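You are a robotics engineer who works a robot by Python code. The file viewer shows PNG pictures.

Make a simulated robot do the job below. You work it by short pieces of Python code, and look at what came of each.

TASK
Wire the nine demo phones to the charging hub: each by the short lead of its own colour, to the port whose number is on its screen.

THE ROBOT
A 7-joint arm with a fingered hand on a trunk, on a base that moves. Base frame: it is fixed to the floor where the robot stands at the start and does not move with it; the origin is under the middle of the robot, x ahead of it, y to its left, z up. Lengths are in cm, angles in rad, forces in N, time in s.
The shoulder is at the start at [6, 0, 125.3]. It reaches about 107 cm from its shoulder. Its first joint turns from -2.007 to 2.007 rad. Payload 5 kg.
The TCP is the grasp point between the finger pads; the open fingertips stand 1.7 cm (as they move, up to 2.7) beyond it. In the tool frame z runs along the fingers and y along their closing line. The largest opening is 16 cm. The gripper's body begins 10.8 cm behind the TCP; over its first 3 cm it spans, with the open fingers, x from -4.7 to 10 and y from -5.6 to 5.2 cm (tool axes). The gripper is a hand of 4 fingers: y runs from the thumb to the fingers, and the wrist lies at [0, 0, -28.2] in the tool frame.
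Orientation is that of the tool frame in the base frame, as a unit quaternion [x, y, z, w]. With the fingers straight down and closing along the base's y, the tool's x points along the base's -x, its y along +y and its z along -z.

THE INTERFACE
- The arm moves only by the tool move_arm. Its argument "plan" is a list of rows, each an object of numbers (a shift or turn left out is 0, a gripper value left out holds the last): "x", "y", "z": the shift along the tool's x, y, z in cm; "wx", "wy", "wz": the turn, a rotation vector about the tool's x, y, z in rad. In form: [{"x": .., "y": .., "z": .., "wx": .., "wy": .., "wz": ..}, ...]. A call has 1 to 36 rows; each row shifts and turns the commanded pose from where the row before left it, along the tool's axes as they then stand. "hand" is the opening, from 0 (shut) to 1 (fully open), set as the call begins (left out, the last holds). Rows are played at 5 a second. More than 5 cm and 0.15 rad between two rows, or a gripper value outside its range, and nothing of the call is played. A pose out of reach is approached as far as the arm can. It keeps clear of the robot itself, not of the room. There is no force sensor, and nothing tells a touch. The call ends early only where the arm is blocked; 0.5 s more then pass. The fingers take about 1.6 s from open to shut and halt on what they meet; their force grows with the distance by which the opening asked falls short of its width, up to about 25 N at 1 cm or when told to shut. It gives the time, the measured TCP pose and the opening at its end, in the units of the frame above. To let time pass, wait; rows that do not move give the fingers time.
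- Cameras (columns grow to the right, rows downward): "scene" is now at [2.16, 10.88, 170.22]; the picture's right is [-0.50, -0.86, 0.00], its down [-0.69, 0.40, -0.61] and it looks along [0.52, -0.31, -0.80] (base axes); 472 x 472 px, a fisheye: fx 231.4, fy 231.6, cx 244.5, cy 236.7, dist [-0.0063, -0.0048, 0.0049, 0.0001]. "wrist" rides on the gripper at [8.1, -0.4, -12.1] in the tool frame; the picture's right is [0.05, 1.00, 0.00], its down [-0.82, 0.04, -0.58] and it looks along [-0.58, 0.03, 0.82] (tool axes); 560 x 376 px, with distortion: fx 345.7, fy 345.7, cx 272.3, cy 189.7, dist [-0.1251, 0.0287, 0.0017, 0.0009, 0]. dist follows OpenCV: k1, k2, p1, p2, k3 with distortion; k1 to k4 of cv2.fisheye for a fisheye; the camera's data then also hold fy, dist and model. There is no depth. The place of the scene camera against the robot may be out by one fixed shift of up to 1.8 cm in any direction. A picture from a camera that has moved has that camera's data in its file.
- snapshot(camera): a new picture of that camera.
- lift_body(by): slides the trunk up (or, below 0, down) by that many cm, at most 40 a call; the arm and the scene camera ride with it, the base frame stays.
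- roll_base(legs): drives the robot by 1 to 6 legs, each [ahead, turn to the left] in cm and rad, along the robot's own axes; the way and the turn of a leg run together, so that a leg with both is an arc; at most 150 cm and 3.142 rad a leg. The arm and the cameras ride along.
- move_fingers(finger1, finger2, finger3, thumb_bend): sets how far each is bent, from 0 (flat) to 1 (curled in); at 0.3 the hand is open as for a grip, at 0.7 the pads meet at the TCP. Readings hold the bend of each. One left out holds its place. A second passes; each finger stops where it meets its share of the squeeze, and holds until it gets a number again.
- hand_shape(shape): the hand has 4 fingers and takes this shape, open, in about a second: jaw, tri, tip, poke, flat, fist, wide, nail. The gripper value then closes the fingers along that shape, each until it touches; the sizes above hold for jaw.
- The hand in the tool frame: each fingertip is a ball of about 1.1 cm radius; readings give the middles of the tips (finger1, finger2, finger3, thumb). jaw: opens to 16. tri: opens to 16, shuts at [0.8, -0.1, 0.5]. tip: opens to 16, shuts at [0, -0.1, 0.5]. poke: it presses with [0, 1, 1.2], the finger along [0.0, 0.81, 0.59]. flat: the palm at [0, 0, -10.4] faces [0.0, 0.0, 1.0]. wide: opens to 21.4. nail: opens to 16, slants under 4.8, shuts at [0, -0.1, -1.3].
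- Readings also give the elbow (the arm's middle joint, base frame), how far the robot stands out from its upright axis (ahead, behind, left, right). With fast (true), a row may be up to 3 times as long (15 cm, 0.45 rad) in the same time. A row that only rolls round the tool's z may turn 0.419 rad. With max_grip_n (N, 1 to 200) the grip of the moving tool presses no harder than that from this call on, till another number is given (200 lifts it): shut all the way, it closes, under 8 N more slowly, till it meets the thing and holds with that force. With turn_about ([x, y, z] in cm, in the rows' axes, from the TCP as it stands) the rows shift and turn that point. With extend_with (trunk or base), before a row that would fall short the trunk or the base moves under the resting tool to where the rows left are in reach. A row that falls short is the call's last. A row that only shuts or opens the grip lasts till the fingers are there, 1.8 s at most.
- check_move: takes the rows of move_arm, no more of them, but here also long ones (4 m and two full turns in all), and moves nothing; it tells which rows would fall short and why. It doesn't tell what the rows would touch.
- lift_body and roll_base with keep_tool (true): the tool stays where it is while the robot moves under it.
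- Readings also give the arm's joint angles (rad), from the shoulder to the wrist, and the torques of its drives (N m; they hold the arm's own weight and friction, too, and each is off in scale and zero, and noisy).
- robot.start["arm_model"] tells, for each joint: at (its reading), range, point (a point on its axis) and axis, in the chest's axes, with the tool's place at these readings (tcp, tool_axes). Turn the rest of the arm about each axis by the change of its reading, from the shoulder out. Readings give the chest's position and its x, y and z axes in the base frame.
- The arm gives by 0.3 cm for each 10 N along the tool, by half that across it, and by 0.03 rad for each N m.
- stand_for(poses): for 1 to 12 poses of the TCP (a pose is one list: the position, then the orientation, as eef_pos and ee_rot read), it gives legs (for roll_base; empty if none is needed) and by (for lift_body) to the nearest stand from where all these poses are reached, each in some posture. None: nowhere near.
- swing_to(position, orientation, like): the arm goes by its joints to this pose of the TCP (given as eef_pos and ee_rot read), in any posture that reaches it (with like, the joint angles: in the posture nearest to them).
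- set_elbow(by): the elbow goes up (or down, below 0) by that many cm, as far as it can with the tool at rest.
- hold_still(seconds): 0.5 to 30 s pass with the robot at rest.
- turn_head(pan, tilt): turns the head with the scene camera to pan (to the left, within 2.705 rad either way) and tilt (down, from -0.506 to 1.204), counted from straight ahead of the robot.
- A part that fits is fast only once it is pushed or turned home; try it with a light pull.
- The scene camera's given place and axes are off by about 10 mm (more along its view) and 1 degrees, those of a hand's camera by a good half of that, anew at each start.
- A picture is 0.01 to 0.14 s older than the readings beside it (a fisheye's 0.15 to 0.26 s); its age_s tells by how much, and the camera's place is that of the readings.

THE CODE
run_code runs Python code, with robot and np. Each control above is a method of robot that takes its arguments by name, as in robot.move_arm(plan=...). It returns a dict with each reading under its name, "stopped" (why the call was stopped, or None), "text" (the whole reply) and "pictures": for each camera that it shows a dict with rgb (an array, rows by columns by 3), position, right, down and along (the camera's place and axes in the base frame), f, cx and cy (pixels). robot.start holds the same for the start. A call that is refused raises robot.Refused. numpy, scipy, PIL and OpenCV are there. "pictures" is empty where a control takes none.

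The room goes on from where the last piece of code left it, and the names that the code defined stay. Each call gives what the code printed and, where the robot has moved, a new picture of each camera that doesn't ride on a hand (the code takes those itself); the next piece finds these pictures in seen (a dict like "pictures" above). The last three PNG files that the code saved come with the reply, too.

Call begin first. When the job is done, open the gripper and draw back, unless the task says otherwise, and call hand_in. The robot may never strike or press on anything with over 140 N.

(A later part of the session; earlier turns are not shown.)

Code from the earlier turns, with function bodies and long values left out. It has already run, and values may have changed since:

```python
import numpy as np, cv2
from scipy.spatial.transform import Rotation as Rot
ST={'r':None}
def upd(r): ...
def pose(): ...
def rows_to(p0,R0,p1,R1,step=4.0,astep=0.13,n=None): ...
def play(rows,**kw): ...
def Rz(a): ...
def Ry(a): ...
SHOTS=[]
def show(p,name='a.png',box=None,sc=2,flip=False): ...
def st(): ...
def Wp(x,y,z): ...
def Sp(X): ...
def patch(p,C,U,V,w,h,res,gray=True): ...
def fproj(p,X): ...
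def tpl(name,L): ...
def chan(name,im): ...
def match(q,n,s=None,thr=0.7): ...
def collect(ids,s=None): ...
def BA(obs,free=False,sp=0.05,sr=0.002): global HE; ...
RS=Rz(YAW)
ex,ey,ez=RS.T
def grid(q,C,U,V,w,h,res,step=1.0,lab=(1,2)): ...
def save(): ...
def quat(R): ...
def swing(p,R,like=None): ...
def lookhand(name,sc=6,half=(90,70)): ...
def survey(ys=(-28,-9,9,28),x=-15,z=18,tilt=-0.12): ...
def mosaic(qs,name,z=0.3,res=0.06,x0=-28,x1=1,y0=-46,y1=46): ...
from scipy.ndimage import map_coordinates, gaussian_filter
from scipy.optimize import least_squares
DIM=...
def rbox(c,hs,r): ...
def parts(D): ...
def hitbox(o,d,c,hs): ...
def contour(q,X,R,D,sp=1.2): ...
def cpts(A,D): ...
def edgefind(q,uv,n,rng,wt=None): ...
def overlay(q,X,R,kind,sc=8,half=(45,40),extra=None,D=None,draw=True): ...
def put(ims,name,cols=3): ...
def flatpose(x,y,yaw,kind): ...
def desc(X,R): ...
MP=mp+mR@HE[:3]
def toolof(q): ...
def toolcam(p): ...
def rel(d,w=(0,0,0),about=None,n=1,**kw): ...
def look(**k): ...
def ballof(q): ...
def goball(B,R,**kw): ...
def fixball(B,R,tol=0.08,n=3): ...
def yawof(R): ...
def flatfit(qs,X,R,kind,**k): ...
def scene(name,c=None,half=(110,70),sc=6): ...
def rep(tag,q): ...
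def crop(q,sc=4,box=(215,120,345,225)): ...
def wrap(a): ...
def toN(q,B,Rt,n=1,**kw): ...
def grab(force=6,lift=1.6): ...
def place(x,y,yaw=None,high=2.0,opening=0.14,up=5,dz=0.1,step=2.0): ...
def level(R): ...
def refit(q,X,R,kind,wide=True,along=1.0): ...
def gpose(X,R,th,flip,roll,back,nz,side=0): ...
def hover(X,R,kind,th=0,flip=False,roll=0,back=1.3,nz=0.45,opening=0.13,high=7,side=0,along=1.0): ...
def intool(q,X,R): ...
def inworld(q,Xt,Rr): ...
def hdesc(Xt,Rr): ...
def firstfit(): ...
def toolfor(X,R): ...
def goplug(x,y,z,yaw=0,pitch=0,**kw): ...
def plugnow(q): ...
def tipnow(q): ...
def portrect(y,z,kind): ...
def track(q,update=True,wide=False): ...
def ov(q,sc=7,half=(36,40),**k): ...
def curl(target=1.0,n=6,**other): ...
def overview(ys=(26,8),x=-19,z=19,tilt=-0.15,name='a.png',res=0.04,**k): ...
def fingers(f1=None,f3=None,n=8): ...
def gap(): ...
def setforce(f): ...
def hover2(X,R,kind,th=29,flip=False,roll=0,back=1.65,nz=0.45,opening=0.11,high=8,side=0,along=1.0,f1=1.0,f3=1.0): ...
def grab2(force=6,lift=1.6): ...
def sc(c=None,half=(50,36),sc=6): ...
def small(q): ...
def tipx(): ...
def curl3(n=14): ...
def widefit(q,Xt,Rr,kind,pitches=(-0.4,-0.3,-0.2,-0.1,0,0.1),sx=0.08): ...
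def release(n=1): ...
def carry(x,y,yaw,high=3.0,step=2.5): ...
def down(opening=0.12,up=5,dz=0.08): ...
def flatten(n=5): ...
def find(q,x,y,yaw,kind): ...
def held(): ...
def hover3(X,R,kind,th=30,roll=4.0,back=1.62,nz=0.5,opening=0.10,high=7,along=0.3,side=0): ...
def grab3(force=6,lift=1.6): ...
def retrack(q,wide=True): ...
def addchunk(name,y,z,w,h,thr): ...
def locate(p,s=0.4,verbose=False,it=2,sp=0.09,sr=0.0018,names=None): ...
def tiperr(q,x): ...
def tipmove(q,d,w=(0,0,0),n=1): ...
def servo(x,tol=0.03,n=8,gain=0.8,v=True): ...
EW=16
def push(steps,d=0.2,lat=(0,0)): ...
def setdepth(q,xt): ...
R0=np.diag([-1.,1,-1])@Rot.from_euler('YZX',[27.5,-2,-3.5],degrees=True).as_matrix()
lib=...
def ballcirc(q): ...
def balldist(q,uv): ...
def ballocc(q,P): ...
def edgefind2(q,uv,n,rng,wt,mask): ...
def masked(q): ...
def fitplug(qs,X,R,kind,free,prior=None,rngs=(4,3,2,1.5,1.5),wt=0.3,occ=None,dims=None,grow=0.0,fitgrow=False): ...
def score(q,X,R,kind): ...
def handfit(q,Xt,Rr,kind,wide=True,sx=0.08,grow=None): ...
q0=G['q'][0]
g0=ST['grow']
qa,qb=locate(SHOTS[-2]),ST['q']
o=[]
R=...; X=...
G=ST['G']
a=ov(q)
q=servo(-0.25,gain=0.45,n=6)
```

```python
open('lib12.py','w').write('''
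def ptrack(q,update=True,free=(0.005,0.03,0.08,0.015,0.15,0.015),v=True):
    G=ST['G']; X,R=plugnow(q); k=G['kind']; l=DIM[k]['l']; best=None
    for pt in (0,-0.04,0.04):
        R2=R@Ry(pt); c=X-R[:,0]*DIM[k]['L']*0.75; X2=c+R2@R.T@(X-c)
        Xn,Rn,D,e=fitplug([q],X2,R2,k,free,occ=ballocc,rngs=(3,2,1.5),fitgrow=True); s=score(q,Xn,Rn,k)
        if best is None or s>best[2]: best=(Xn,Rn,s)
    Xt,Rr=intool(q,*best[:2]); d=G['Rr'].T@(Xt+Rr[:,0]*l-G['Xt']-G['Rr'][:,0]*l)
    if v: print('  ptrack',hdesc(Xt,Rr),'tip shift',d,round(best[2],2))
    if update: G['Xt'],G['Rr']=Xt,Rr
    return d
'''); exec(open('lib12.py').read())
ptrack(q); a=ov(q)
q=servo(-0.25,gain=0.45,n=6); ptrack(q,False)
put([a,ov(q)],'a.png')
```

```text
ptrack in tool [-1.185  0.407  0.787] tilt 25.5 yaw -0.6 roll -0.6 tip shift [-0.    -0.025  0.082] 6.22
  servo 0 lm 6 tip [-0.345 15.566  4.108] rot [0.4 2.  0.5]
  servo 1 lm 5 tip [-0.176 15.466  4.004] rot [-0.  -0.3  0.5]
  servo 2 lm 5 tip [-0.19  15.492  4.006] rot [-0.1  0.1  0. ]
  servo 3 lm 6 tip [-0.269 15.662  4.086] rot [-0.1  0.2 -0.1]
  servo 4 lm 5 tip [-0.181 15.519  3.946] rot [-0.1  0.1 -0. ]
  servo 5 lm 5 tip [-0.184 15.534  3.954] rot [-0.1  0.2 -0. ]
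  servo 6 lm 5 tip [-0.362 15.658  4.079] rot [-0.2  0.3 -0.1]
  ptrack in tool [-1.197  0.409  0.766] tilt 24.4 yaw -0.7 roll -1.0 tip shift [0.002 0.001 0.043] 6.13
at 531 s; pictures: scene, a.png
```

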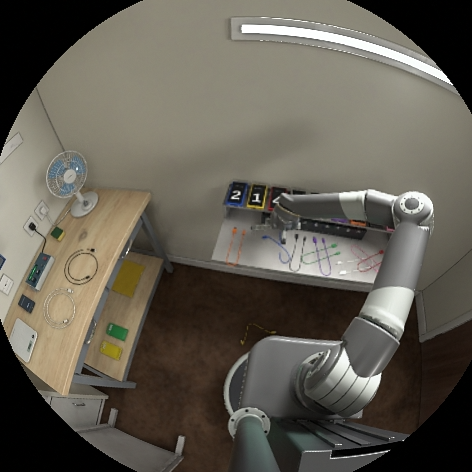

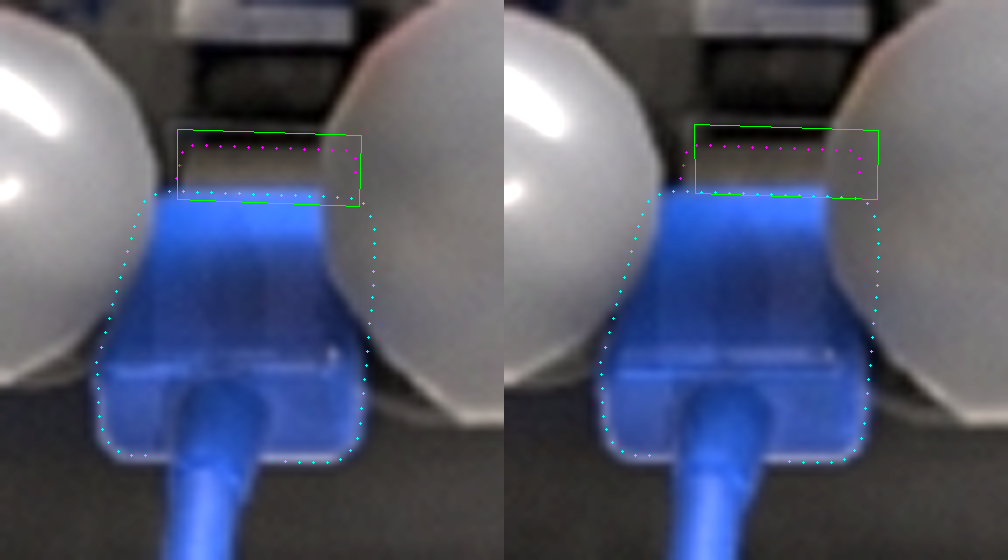

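```python
open('lib12.py','a').write('''
def relrows(steps,about=None):
    """steps: list of (d,w) in shelf axes -> rows"""
    p,R=pose(); rows=[]; a=None if about is None else R.T@(about-p)
    for d,w in steps:
        Rw=Rot.from_rotvec(RS@np.array(w,float)).as_matrix(); c=p if a is None else p+R@a
        p1=c+Rw@(p-c)+RS@np.array(d,float); R1=Rw@R
        rows+=rows_to(p,R,p1,R1); p,R=p1,R1
    return rows
def tipworld():
    G=ST['G']; p0,R0=pose(); return p0+R0@(G['Xt']+G['Rr'][:,0]*DIM[G['kind']]['l'])
def servo2(x,tol=0.03,n=5,gain=1.0,back=0.6,v=True):
    for i in range(n+1):
        q=look(); d,w=tiperr(q,x)
        if v: print('  servo',i,'lm',q['nlm'],'tip',Sp(tipnow(q)[0]),'rot',np.degrees(w).round(1))
        if (i>0 and abs(d[1:]).max()<tol and abs(d[0])<0.15 and abs(w).max()<0.014) or i==n: break
        z=(0,0,0)
        play(relrows([(d*gain-[back,0,0],w*(abs(w).max()>0.008)),(z,z),((back/2,0,0),z),((back/2,0,0),z)],about=tipworld()))
    return q
'''); exec(open('lib12.py').read())
q=servo2(-0.3,tol=0.02,n=6); ptrack(q,False)
put([ov(q)],'a.png')
```

```text
servo 0 lm 5 tip [-0.362 15.658  4.079] rot [-0.2  0.3 -0.1]
  servo 1 lm 5 tip [-0.216 15.545  3.986] rot [-0.1  0.1  0. ]
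  servo 2 lm 6 tip [-0.269 15.663  4.049] rot [-0.1  0.1  0. ]
  servo 3 lm 5 tip [-0.293 15.591  3.983] rot [-0.1  0.2  0. ]
  ptrack in tool [-1.205  0.419  0.744] tilt 23.5 yaw -0.3 roll -1.0 tip shift [-0.001  0.017  0.08 ] 5.88
at 534 s; pictures: scene, a.png
```

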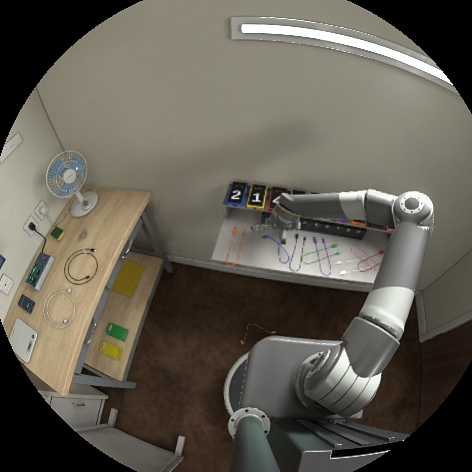

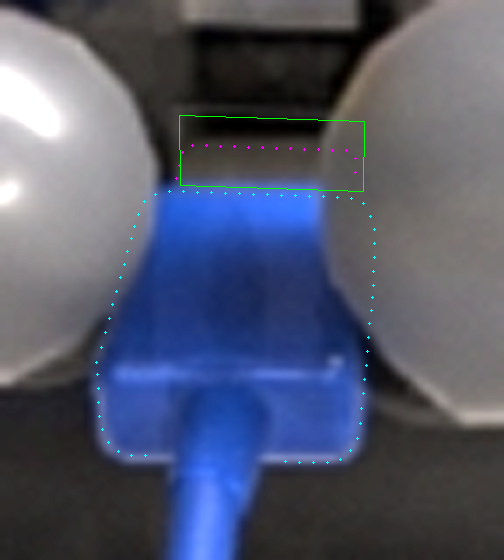

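```python
ptrack(q); d,w=tiperr(q,-0.2); d[2]-=0.03; z=(0,0,0)
play(relrows([(d-[0.4,0,0],w),(z,z),((0.2,0,0),z),((0.2,0,0),z)],about=tipworld()))
q=look(); print(Sp(tipnow(q)[0]),ST['r']['joint torques']); ptrack(q,False); o=[ov(q,5)]
for i in range(4):
    rel((0.2,0,0)); q=look(); print('push',i,'lm',q['nlm'],'tip',Sp(tipnow(q)[0]),'tq',ST['r']['joint torques']); ptrack(q,False); o.append(ov(q,5))
put(o,'a.png'); show(q,'b.png',flip=True)
```

```text
ptrack in tool [-1.205  0.419  0.744] tilt 23.5 yaw -0.3 roll -1.0 tip shift [-0.001  0.017  0.08 ] 5.88
[-0.223 15.618  4.014] [0.06, -23.89, 10.37, -4.22, -0.5, -0.38, -0.16]
  ptrack in tool [-1.216  0.423  0.724] tilt 22.8 yaw -0.0 roll -1.3 tip shift [0.002 0.008 0.034] 5.88
push 0 lm 6 tip [-0.    15.64   3.971] tq [0.32, -24.03, 10.38, -3.88, -0.55, -0.29, -0.1]
  ptrack in tool [-1.218  0.417  0.719] tilt 20.7 yaw -0.5 roll -1.0 tip shift [ 0.002 -0.006  0.073] 5.99
push 1 lm 6 tip [ 0.081 15.681  3.936] tq [0.6, -24.68, 10.51, -4.11, -0.62, -0.32, -0.11]
  ptrack in tool [-1.225  0.42   0.705] tilt 21.6 yaw -0.2 roll -1.3 tip shift [0.003 0.001 0.075] 6.01
push 2 lm 7 tip [ 0.286 15.602  3.947] tq [-0.06, -24.5, 10.55, -4.93, -0.7, -0.46, -0.16]
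  ptrack in tool [-1.197  0.428  0.768] tilt 19.4 yaw -0.3 roll -1.2 tip shift [-0.     0.009  0.041] 5.91
push 3 lm 7 tip [ 0.409 15.639  3.945] tq [0.41, -25.12, 10.72, -5.38, -1.12, -0.65, -0.09]
  ptrack in tool [-1.18   0.441  0.81 ] tilt 20.3 yaw -0.5 roll -1.4 tip shift [ 0.002  0.019 -0.019] 5.54
at 538 s; pictures: scene, a.png, b.png
```

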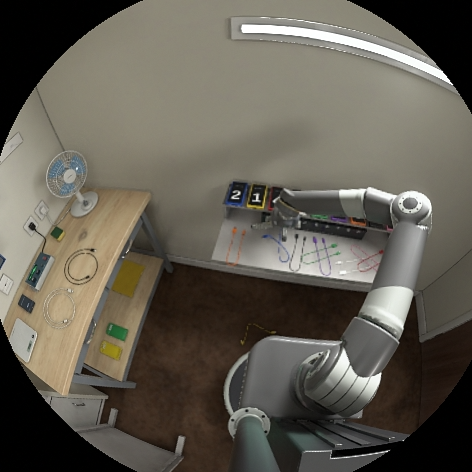

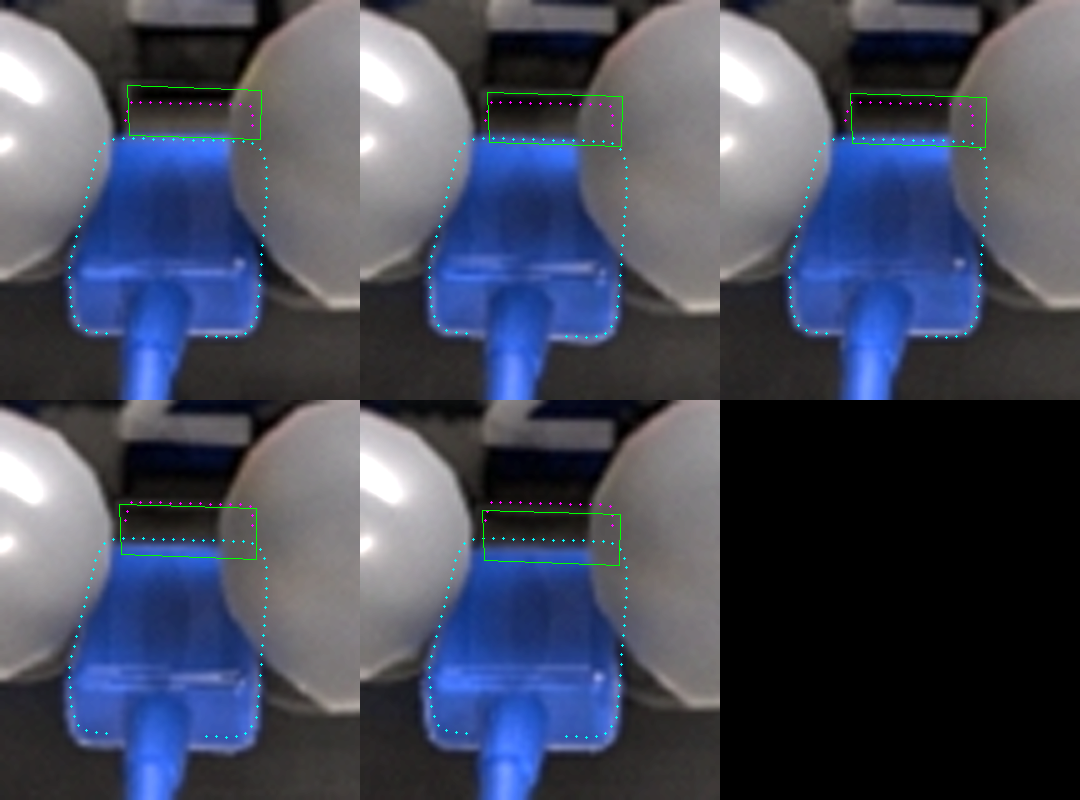

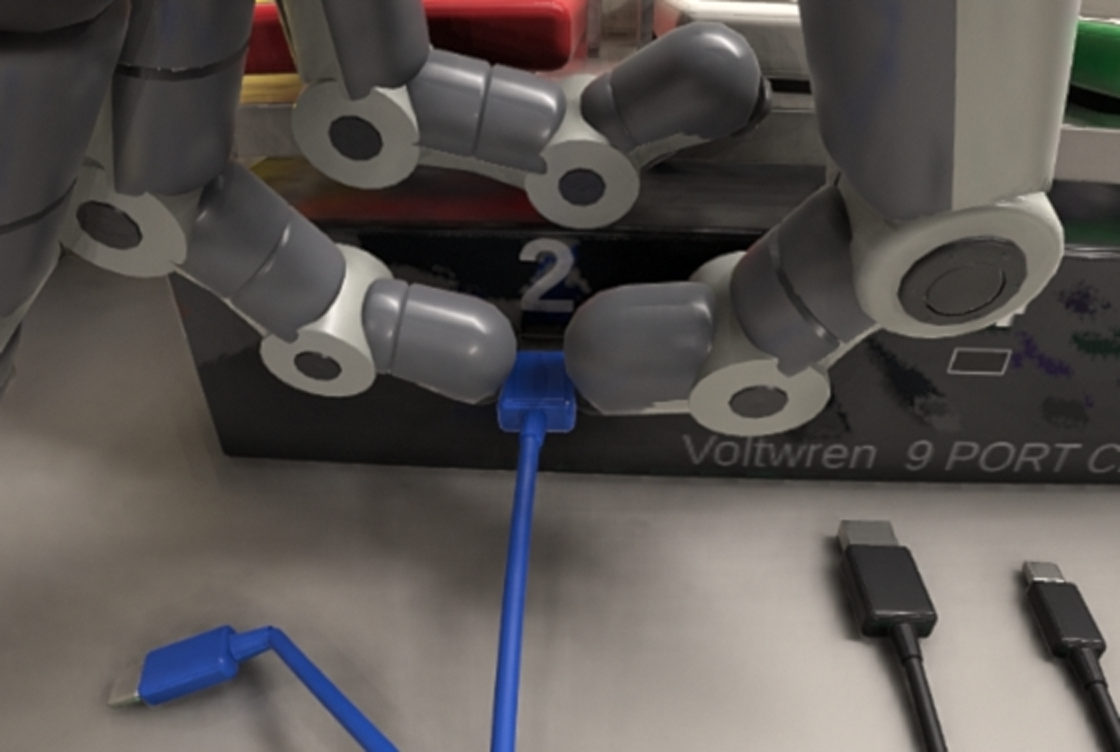

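```python
def cr(q,sc=7,c=(291,183),half=(30,36)):
    im=q['rgb'][c[1]-half[1]:c[1]+half[1],c[0]-half[0]:c[0]+half[0]]
    im=cv2.resize(im,None,fx=sc,fy=sc,interpolation=cv2.INTER_CUBIC).astype(np.float32)
    return np.ascontiguousarray((255*np.clip(im/200,0,1)**0.7).astype(np.uint8)[::-1,::-1])
o=[cr(q)]
for d in [(-0.2,0,0),(0,0.25,0),(0,-0.5,0),(0,0.25,0),(0,0,0.25),]:
    rel(d); q=look(); print(d,'lm',q['nlm'],'tip',Sp(tipnow(q)[0]),'tq',ST['r']['joint torques'],ST['r']['fingertips'][1],ST['r']['fingertips'][3]); o.append(cr(q))
put(o,'a.png')
```

```text
(-0.2, 0, 0) lm 7 tip [ 0.399 15.602  3.952] tq [-0.36, -24.95, 10.64, -4.66, -0.56, -0.43, -0.15] [0.02, 1.79, -1.16] [-0.05, -1.45, -1.31]
(0, 0.25, 0) lm 7 tip [ 0.37  15.753  3.929] tq [-1.2, -24.21, 12.16, -3.36, -0.54, -0.96, -0.16] [0.02, 1.79, -1.16] [-0.05, -1.45, -1.31]
(0, -0.5, 0) lm 7 tip [ 0.387 15.546  3.918] tq [1.38, -25.37, 10.01, -4.72, -0.59, -0.16, -0.14] [0.01, 1.85, -1.05] [0.0, -1.34, -1.27]
(0, 0.25, 0) lm 7 tip [ 0.364 15.557  3.905] tq [-0.18, -24.41, 11.03, -4.02, -0.66, -0.57, -0.1] [0.01, 1.85, -1.05] [0.0, -1.34, -1.27]
(0, 0, 0.25) lm 9 tip [ 0.311 15.643  4.221] tq [0.69, -25.18, 10.8, -4.25, -0.62, -0.41, -0.16] [0.01, 1.85, -1.05] [0.0, -1.34, -1.27]
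at 541 s; pictures: scene, a.png
```

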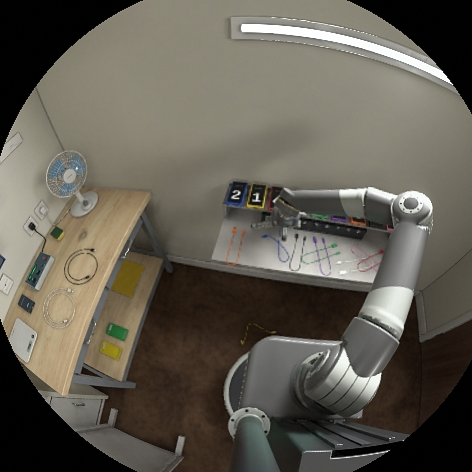

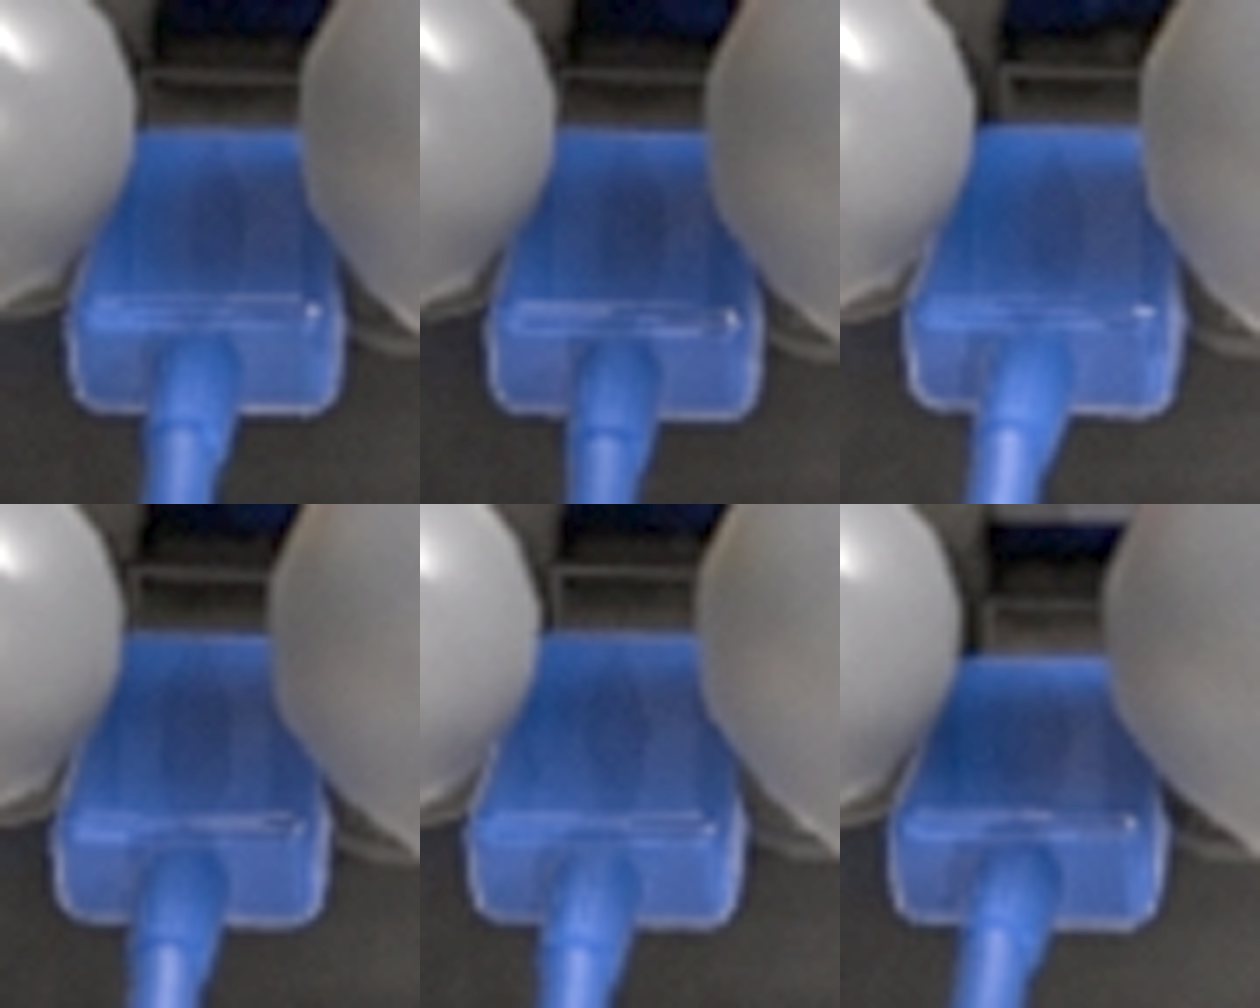

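```python
print(DIM)
qs=SHOTS[-6:]
out=[]
for q in (qs[0],qs[3],qs[5]):
    X,R=plugnow(q); best=None
    for dx in (0,-0.2,-0.4):
      for pt in (0,-0.05,0.05,0.1):
        R0=RS@Ry(pt); X0=Wp(dx+0.3,15.6,4.0)-R0[:,0]*DIM['B']['l']
        Xn,Rn,D,e=fitplug([q],X0,R0,'B',[0.3,0.1,0.1,0.1,0.2,0.1],occ=ballocc,rngs=(4,3,2,1.5),fitgrow=True); s=score(q,Xn,Rn,'B')
        if best is None or s>best[2]: best=(Xn,Rn,s,ST['grow'])
    X,R,s,g=best; T=X+R[:,0]*DIM['B']['l']; v=(X-R[:,0]-q['position']); v/=np.linalg.norm(v); v=v@RS
    print(desc(X,R),'tip',Sp(T),s,g,'v',v,'tip at z=4:',Sp(T)+v*(4-Sp(T)[2])/v[2])
    out.append(overlay(q,X,R,'B',8,(26,40),extra=[portrect(15.6,4,'B')]))
put(out,'a.png')
```

```text
{'B': {'L': 2.2, 'W': 1.55, 'H': 0.8, 'r': 0.19, 'l': 0.91, 'w': 1.19, 'h': 0.45, 'rm': 0.04}, 'S': {'L': 1.95, 'W': 1.07, 'H': 0.62, 'r': 0.2, 'l': 0.72, 'w': 0.81, 'h': 0.27, 'rm': 0.08}}
pos [-0.848 15.611  4.026] yaw 1.7 pitch(down+) 2.6 roll -0.1 tip [ 0.061 15.638  3.984] 2.977604049248431 -0.014604587982580495 v [ 0.842  0.071 -0.535] tip at z=4: [ 0.036 15.636  4.   ]
pos [-0.705 15.584  3.931] yaw 4.3 pitch(down+) -0.7 roll 0.4 tip [ 0.202 15.652  3.942] 2.777438511900129 -0.0016117370887772163 v [ 0.841  0.069 -0.536] tip at z=4: [ 0.111 15.645  4.   ]
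pos [-0.922 15.665  4.084] yaw -0.1 pitch(down+) -0.5 roll 0.3 tip [-0.013 15.662  4.093] 2.8290694862995465 -0.05525872495749781 v [ 0.836  0.07  -0.545] tip at z=4: [ 0.129 15.674  4.   ]
at 541 s; pictures: a.png
```

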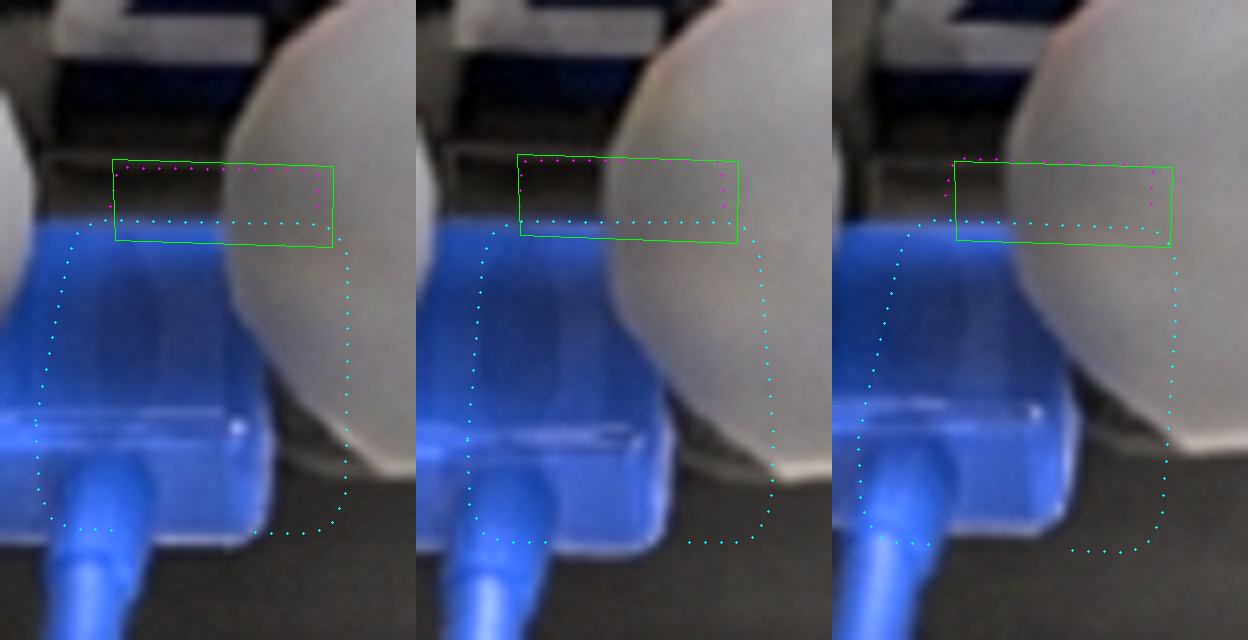

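```python
qs=[locate(s) for s in SHOTS[-6:]]
out=[]
for q in (qs[0],qs[3],qs[5]):
    X,R=plugnow(q); best=None
    for dx in (0,-0.2,-0.4):
      for pt in (0,-0.05,0.05,0.1):
        R0=RS@Ry(pt); X0=Wp(dx+0.3,15.6,4.0)-R0[:,0]*DIM['B']['l']
        Xn,Rn,D,e=fitplug([q],X0,R0,'B',[0.3,0.1,0.1,0.1,0.2,0.1],occ=ballocc,rngs=(4,3,2,1.5),fitgrow=True); s=score(q,Xn,Rn,'B')
        if best is None or s>best[2]: best=(Xn,Rn,s,ST['grow'])
    X,R,s,g=best; T=X+R[:,0]*DIM['B']['l']; v=(X-R[:,0]-q['position']); v/=np.linalg.norm(v); v=v@RS
    print(desc(X,R),'tip',Sp(T),s,g,'v',v,'tip at z=4:',Sp(T)+v*(4-Sp(T)[2])/v[2])
    out.append(overlay(q,X,R,'B',8,(26,40),extra=[portrect(15.6,4,'B')]))
put(out,'a.png')
# ports as seen when free
q=qs[0]; ims=[]
for k in (3,4):
    im,ok=patch(q,Wp(0,(5-k)*5.2,4.0),-ey,-ez,2.4,1.6,0.005,gray=False); ims.append(np.clip(im.astype(float)*2,0,255).astype(np.uint8))
put(ims,'b.png')
```

```text
pos [-0.94  15.625  4.082] yaw 0.8 pitch(down+) 0.9 roll -1.0 tip [-0.03  15.638  4.068] 5.750686173942239 0.06448546555413318 v [ 0.84   0.089 -0.535] tip at z=4: [ 0.076 15.649  4.   ]
pos [-0.971 15.603  4.071] yaw 0.4 pitch(down+) -1.1 roll -0.8 tip [-0.061 15.609  4.089] 5.8018533539289985 -0.0013875412318415728 v [ 0.839  0.093 -0.536] tip at z=4: [ 0.079 15.625  4.   ]
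pos [-1.054 15.714  3.951] yaw -0.3 pitch(down+) 10.2 roll -1.2 tip [-0.158 15.71   3.789] 6.042333006582571 -0.026359148427851167 v [ 0.832  0.094 -0.546] tip at z=4: [-0.479 15.674  4.   ]
at 541 s; pictures: a.png, b.png
```

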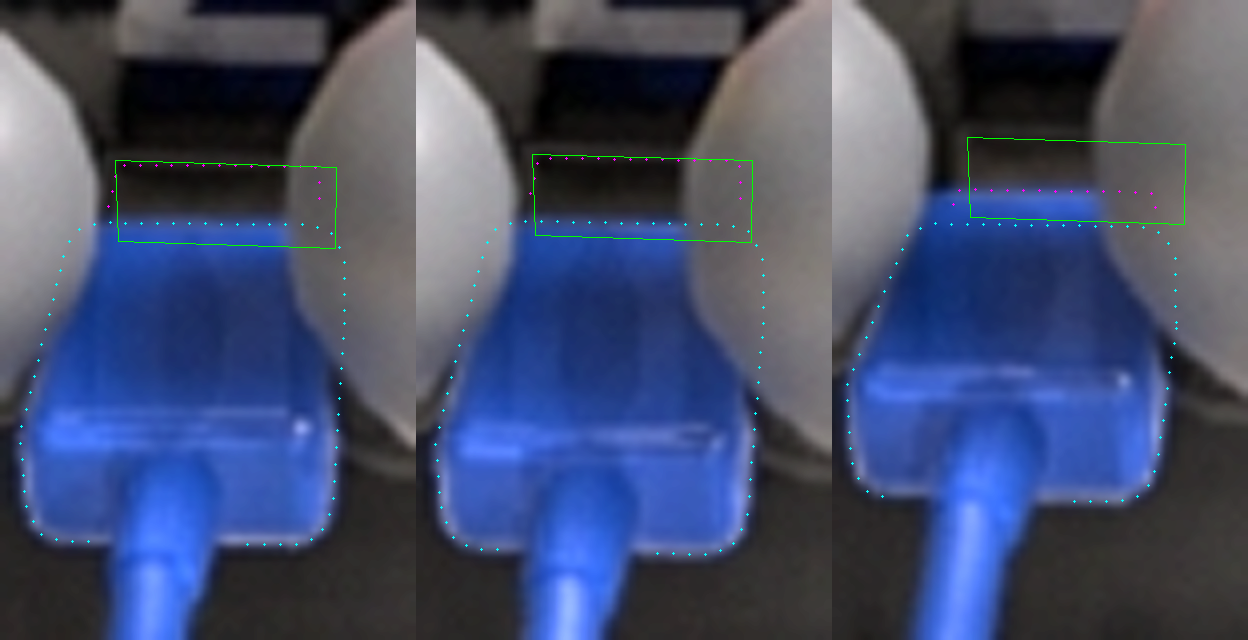

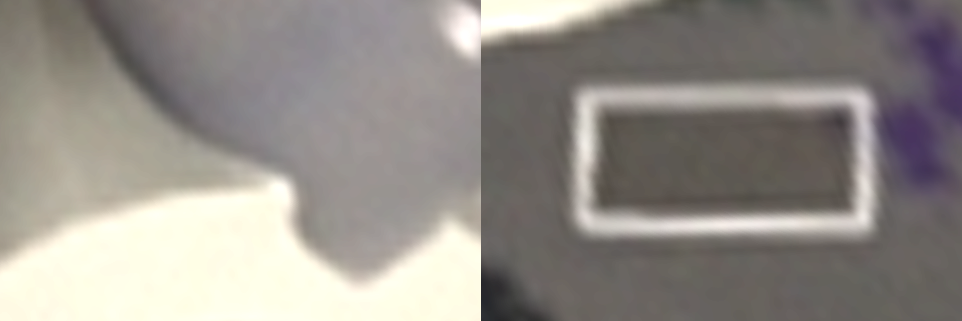

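```python
rel((0,0,-0.2)); rel((-1.5,0,0),n=3); rel((-3.5,0,-2.3),n=3); q=look(); retrack(q); rep('low',q); print(desc(*plugnow(q))); o=[ov(q)]
t0=ST['r']['clock']
r=play([{'x':0.001}],hand=0.0,max_grip_n=12); print(r['clock']-t0,r['shape'],r['bend'],r['fingertips'],r['gripper_width'])
r=upd(robot.move_fingers(finger3=1.0,finger1=0.0)); print(r['clock']-t0,r['shape'],r['bend'],r['fingertips'],gap())
q=look(); retrack(q); o.append(ov(q)); put(o,'a.png'); show(q,'b.png',flip=True)
```

```text
retrack in tool [-1.134  0.438  0.886] tilt 23.6 yaw -4.4 roll -8.3 tip shift [-0.011 -0.043 -0.16 ] 7.34
low lm 2 N [-7.014 15.197  1.948] tq [-22.75, 9.95, -3.1, -0.45, -0.2, -0.16] f2 [1.85, -1.05] th [-1.31, -1.36] idle [12.26, -1.29] [-2.45, -5.18] w 12.5
pos [-5.584 15.658  1.508] yaw -3.8 pitch(down+) 0.0 roll -7.4
5.5 nail [0.08, 0.78, 0.07, 0.47] [[3.01, 11.75, -0.76], [0.05, 0.08, -1.46], [-3.02, 11.82, -0.86], [-0.01, -3.1, -1.43]] 2.0
6.899999999999977 fingers [0.0, 0.76, 0.23, 0.45] [[2.95, 12.61, -1.65], [0.01, 0.54, -1.21], [-3.02, 9.87, 0.25], [-0.02, -3.42, -1.5]] 1.66
  retrack in tool [-1.163  0.646  0.86 ] tilt 26.4 yaw -7.7 roll -8.2 tip shift [-0.002  0.156  0.012] 2.12
at 551 s; pictures: scene, a.png, b.png
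```

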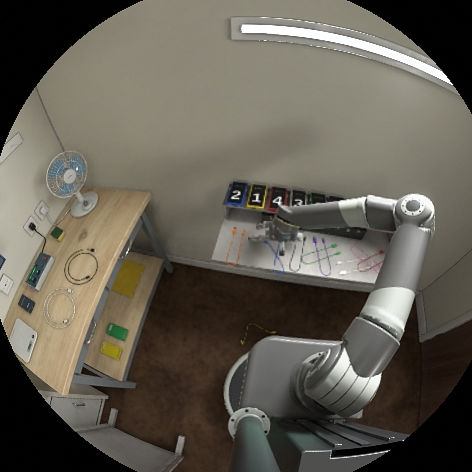

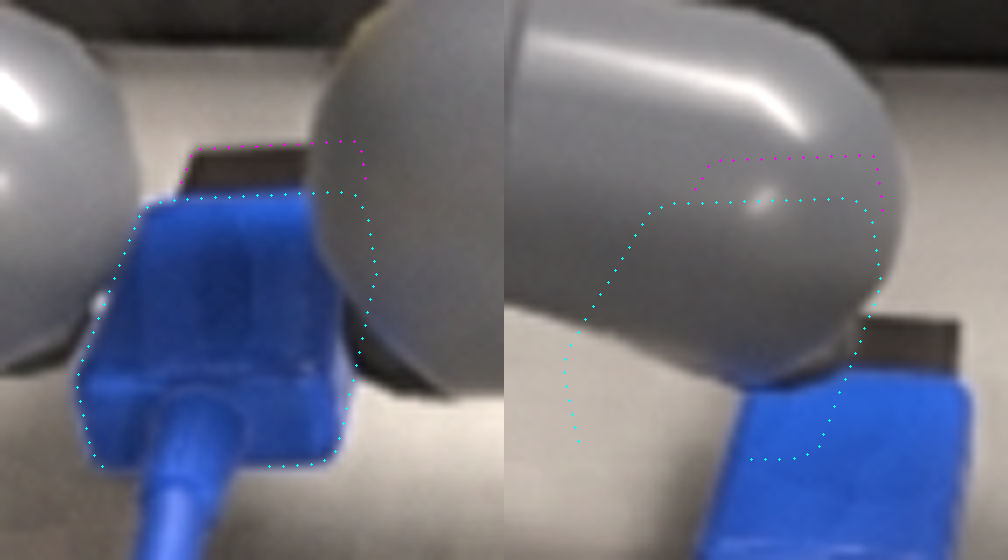

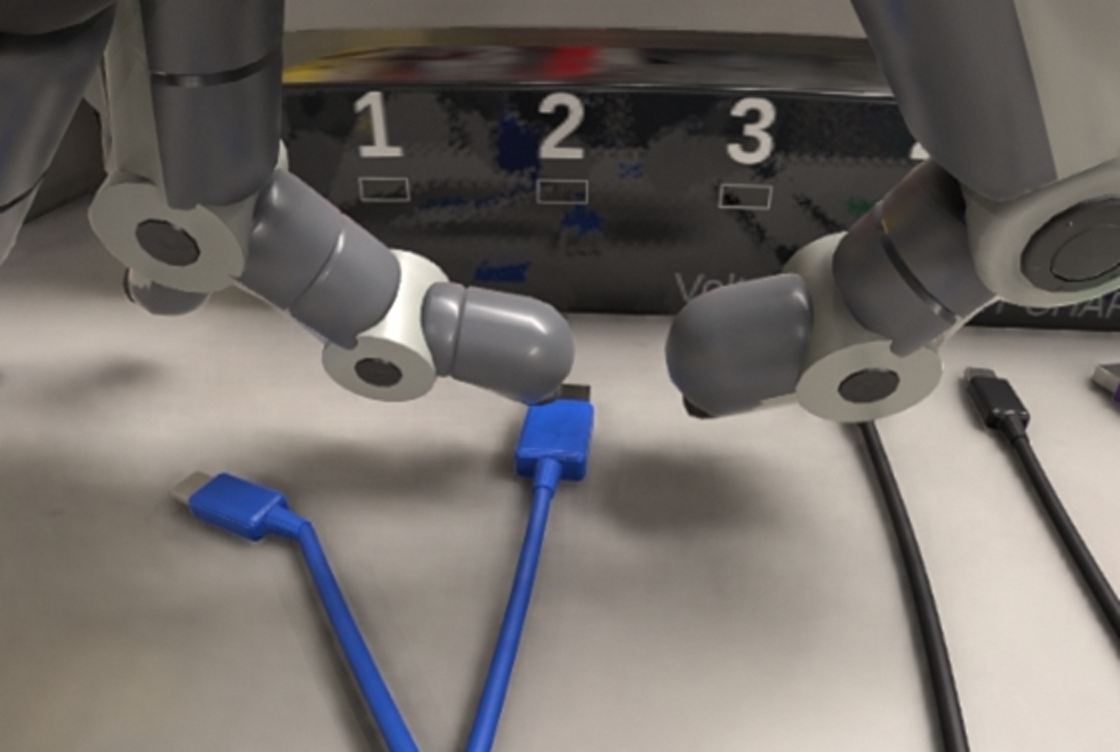

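```python
rel((-2,0,7),n=3)
play([{}],hand=0.1,max_grip_n=200); print(ST['r']['shape'],ST['r']['fingertips'],ST['r']['bend'])
upd(robot.hand_shape(shape='nail')); play([{}],hand=0.1); print(ST['r']['shape'],ST['r']['fingertips'],ST['r']['bend'])
print('direct')
for i in range(7):
    r=upd(robot.move_fingers(finger3=1.0)); print(round(r['clock'],1),r['bend'],r['fingertips'][2],r['fingertips'][1],r['fingertips'][3])
print('back by steps')
for b in (0.95,0.9,0.85,0.8,0.75,0.7,0.65,0.6,0.5,0.4,0.3):
    r=upd(robot.move_fingers(finger3=b)); print(b,round(r['clock'],1),r['bend'],r['fingertips'][2])
```

```text
nail [[2.98, 12.29, -1.33], [0.08, 1.45, -1.25], [-2.99, 12.26, -1.28], [-0.01, -2.31, -1.35]] [0.03, 0.73, 0.03, 0.55]
nail [[3.0, 12.56, -1.52], [-0.03, 1.59, -1.24], [-3.07, 12.33, -1.25], [0.01, -2.16, -1.39]] [0.01, 0.72, 0.03, 0.56]
direct
558.4 [0.01, 0.71, 0.35, 0.57] [-3.04, 7.82, 1.23] [0.11, 1.85, -1.15] [-0.03, -2.14, -1.38]
559.7 [0.01, 0.71, 0.58, 0.57] [-2.97, 2.94, 1.49] [0.11, 1.85, -1.15] [-0.03, -2.14, -1.38]
561.0 [0.01, 0.71, 0.8, 0.53] [-2.97, -1.42, -0.49] [0.11, 1.85, -1.15] [-0.03, -2.14, -1.38]
562.3 [0.01, 0.71, 0.87, 0.53] [-3.0, -2.29, -2.15] [0.11, 1.85, -1.15] [-0.03, -2.14, -1.38]
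563.6 [0.01, 0.71, 0.94, 0.53] [-3.04, -2.69, -3.91] [0.11, 1.85, -1.15] [-0.03, -2.14, -1.38]
564.9 [0.01, 0.71, 1.0, 0.58] [-2.95, -2.51, -5.23] [0.11, 1.85, -1.15] [-0.03, -2.14, -1.38]
566.2 [0.01, 0.71, 1.0, 0.59] [-2.95, -2.51, -5.23] [0.11, 1.85, -1.15] [-0.03, -2.14, -1.38]
back by steps
0.95 567.2 [0.01, 0.71, 0.95, 0.53] [-3.0, -2.33, -4.24]
0.9 568.1 [0.01, 0.71, 0.9, 0.53] [-2.97, -2.22, -3.11]
0.85 569.0 [0.01, 0.71, 0.85, 0.53] [-2.91, -1.51, -2.15]
0.8 570.0 [0.01, 0.71, 0.8, 0.53] [-3.0, -0.89, -1.01]
0.75 570.9 [0.01, 0.71, 0.75, 0.53] [-3.02, -0.2, -0.17]
0.7 571.8 [0.01, 0.71, 0.7, 0.53] [-2.91, 0.96, 0.61]
0.65 572.7 [0.01, 0.71, 0.65, 0.53] [-2.97, 2.1, 0.63]
0.6 573.6 [0.01, 0.71, 0.6, 0.53] [-3.02, 2.96, 0.58]
0.5 574.5 [0.01, 0.71, 0.5, 0.56] [-2.98, 4.94, 0.61]
0.4 575.4 [0.01, 0.71, 0.4, 0.57] [-3.03, 7.07, 0.62]
0.3 576.7 [0.01, 0.71, 0.33, 0.57] [-2.99, 8.31, 0.78]
at 577 s; pictures: scene
```

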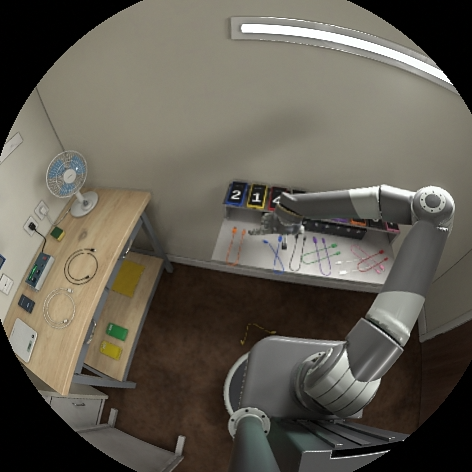

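```python
upd(robot.hand_shape(shape='nail')); play([{}],hand=0.13); print(ST['r']['shape'],ST['r']['fingertips'])
q=look(); X,R=find(q,-5.8,15.0,-8,'B'); show(q,'c.png',flip=True)
X,R=hover(X,R,'B',th=33,roll=5,back=1.5,nz=0.5,opening=0.12,high=5)
```

```text
nail [[3.0, 12.16, -1.05], [0.07, 1.99, -1.22], [-3.04, 12.4, -1.38], [-0.01, -2.3, -1.44]]
found pos [-5.753 15.224  0.371] yaw -3.0 pitch(down+) 1.6 roll 0.6 8.99
far  pos [-5.677 15.229  0.331] yaw -3.4 pitch(down+) 0.5 roll 0.2 9.23
near pos [-5.633 15.237  0.342] yaw -3.5 pitch(down+) 0.3 roll -0.1 8.66
hover lm 17 N [-7.215 15.528  1.054] tq [-21.97, 9.92, -1.34, -0.77, -0.08, -0.09] f2 [2.17, -1.21] th [-2.19, -1.42] idle [12.38, -1.37] [12.47, -1.56] w 1.97
at 583 s; pictures: scene, c.png, a.png, b.png
```

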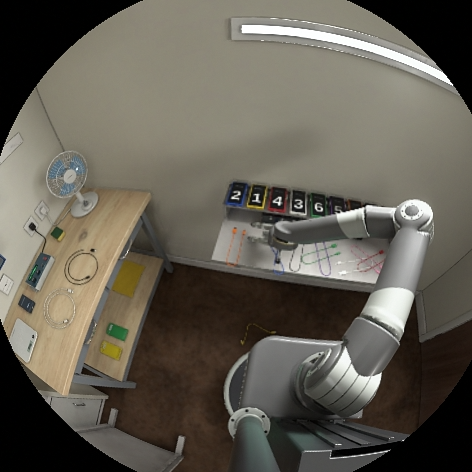

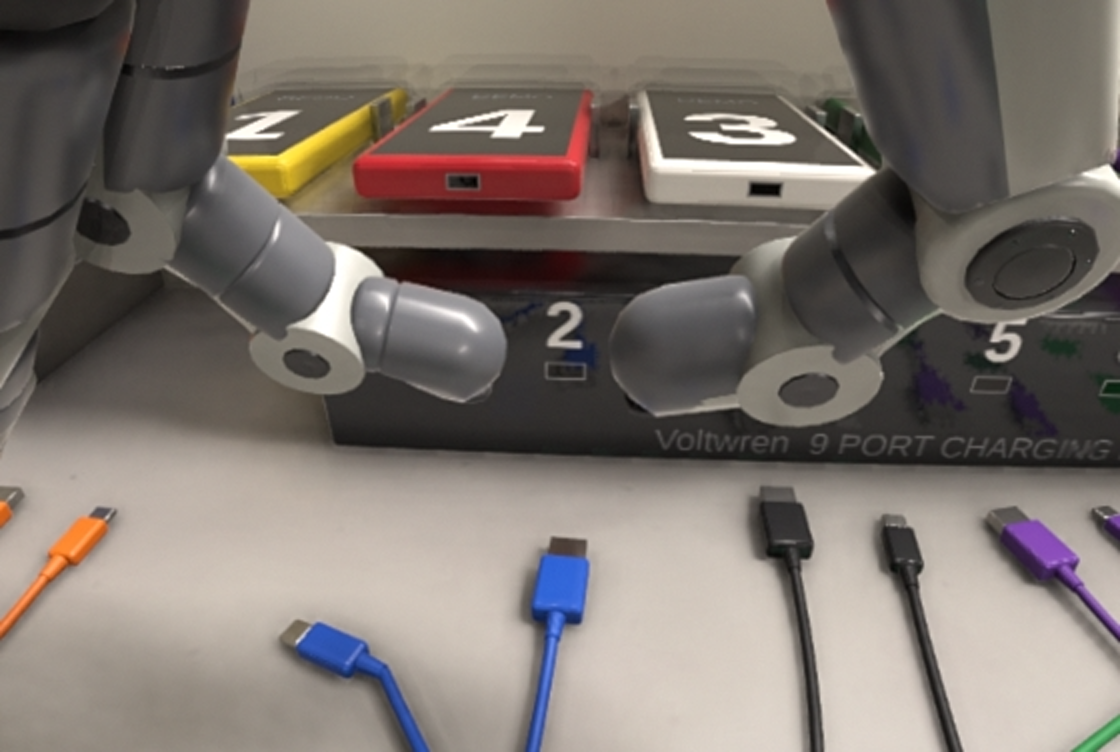

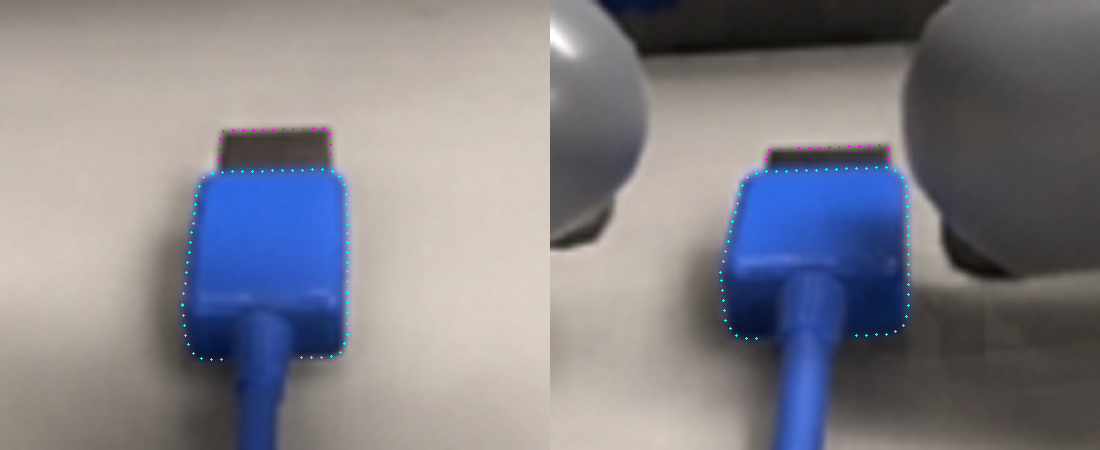

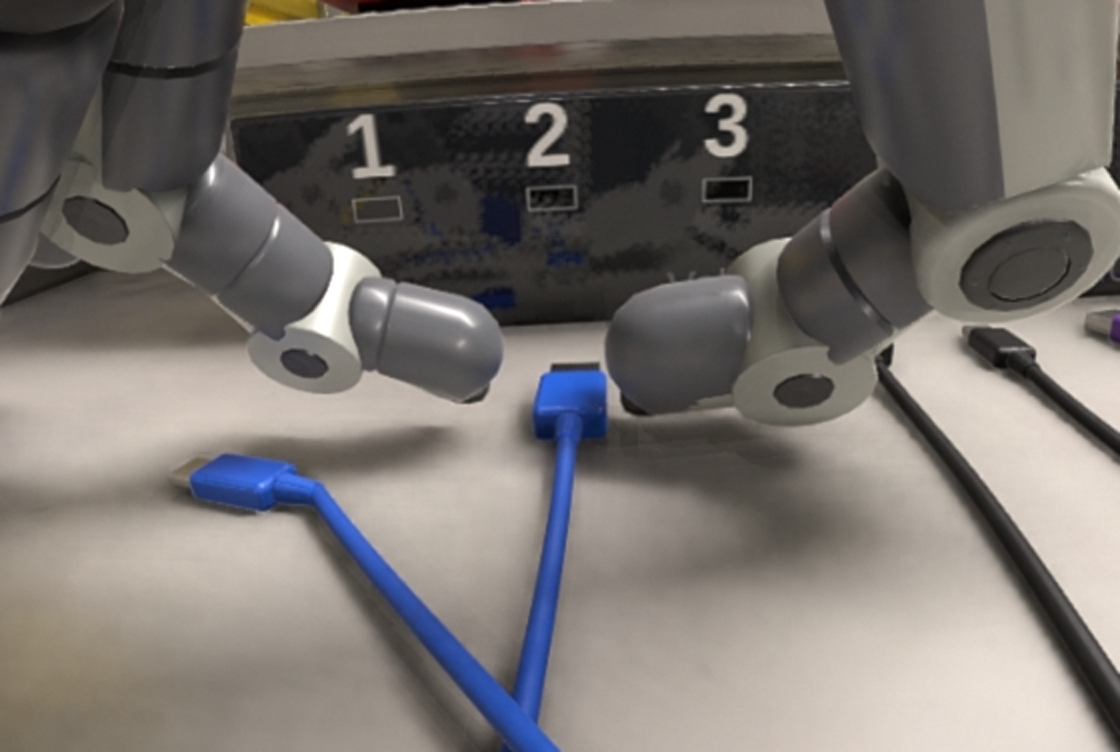

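```python
grab(6); firstfit(); G=ST['G']; print('tipx',tipx())
o=[]
for f in (10,14):
    setforce(f); q=look(); rep('f%d'%f,q); retrack(q); o.append(ov(q))
put(o,'c.png')
```

```text
down lm 17 N [-7.196 15.353  0.505] tq [-21.84, 9.42, -0.81, -0.6, -0.13, -0.06] f2 [2.17, -1.21] th [-2.19, -1.42] idle [12.38, -1.37] [12.47, -1.56] w 2.03
shut lm 18 N [-7.224 15.352  0.585] tq [-21.02, 8.15, -1.41, -0.4, 0.37, -0.23] f2 [1.26, -1.2] th [-1.82, -1.45] idle [11.9, -1.02] [11.46, -0.59] w 0.79
lift lm 12 N [-7.211 15.224  2.113] tq [-21.16, 9.89, -1.87, -0.77, -0.01, -0.09] f2 [1.39, -1.0] th [-1.82, -1.45] idle [10.47, -0.03] [10.22, 0.1] w 0.64
before in tool [-1.239 -0.036  0.9  ] tilt 33.5 yaw 0.2 roll -5.2
in tool [-1.242 -0.113  0.904] tilt 31.9 yaw -2.3 roll -4.0 | pos [-5.631 15.029  1.945] yaw -6.0 pitch(down+) -1.1 roll 1.2 7.28
tipx -2.1349625586408885
f10 lm 12 N [-7.246 15.276  2.107] tq [-21.62, 10.04, -1.72, -0.8, -0.07, -0.11] f2 [1.39, -1.0] th [-1.82, -1.45] idle [10.53, -0.1] [10.35, -0.05] w 0.67
  retrack in tool [-1.25  -0.107  0.907] tilt 31.9 yaw -1.8 roll -3.7 tip shift [0.007 0.015 0.003] 7.31
f14 lm 13 N [-7.26  15.294  2.123] tq [-21.56, 9.87, -1.54, -0.67, -0.08, -0.1] f2 [1.31, -1.13] th [-1.82, -1.45] idle [9.73, 0.27] [9.57, 0.35] w 0.61
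  retrack in tool [-1.25  -0.123  0.921] tilt 31.9 yaw -2.0 roll -3.7 tip shift [ 0.008 -0.019 -0.014] 7.36
at 587 s; pictures: scene, b.png, a.png, c.png
```

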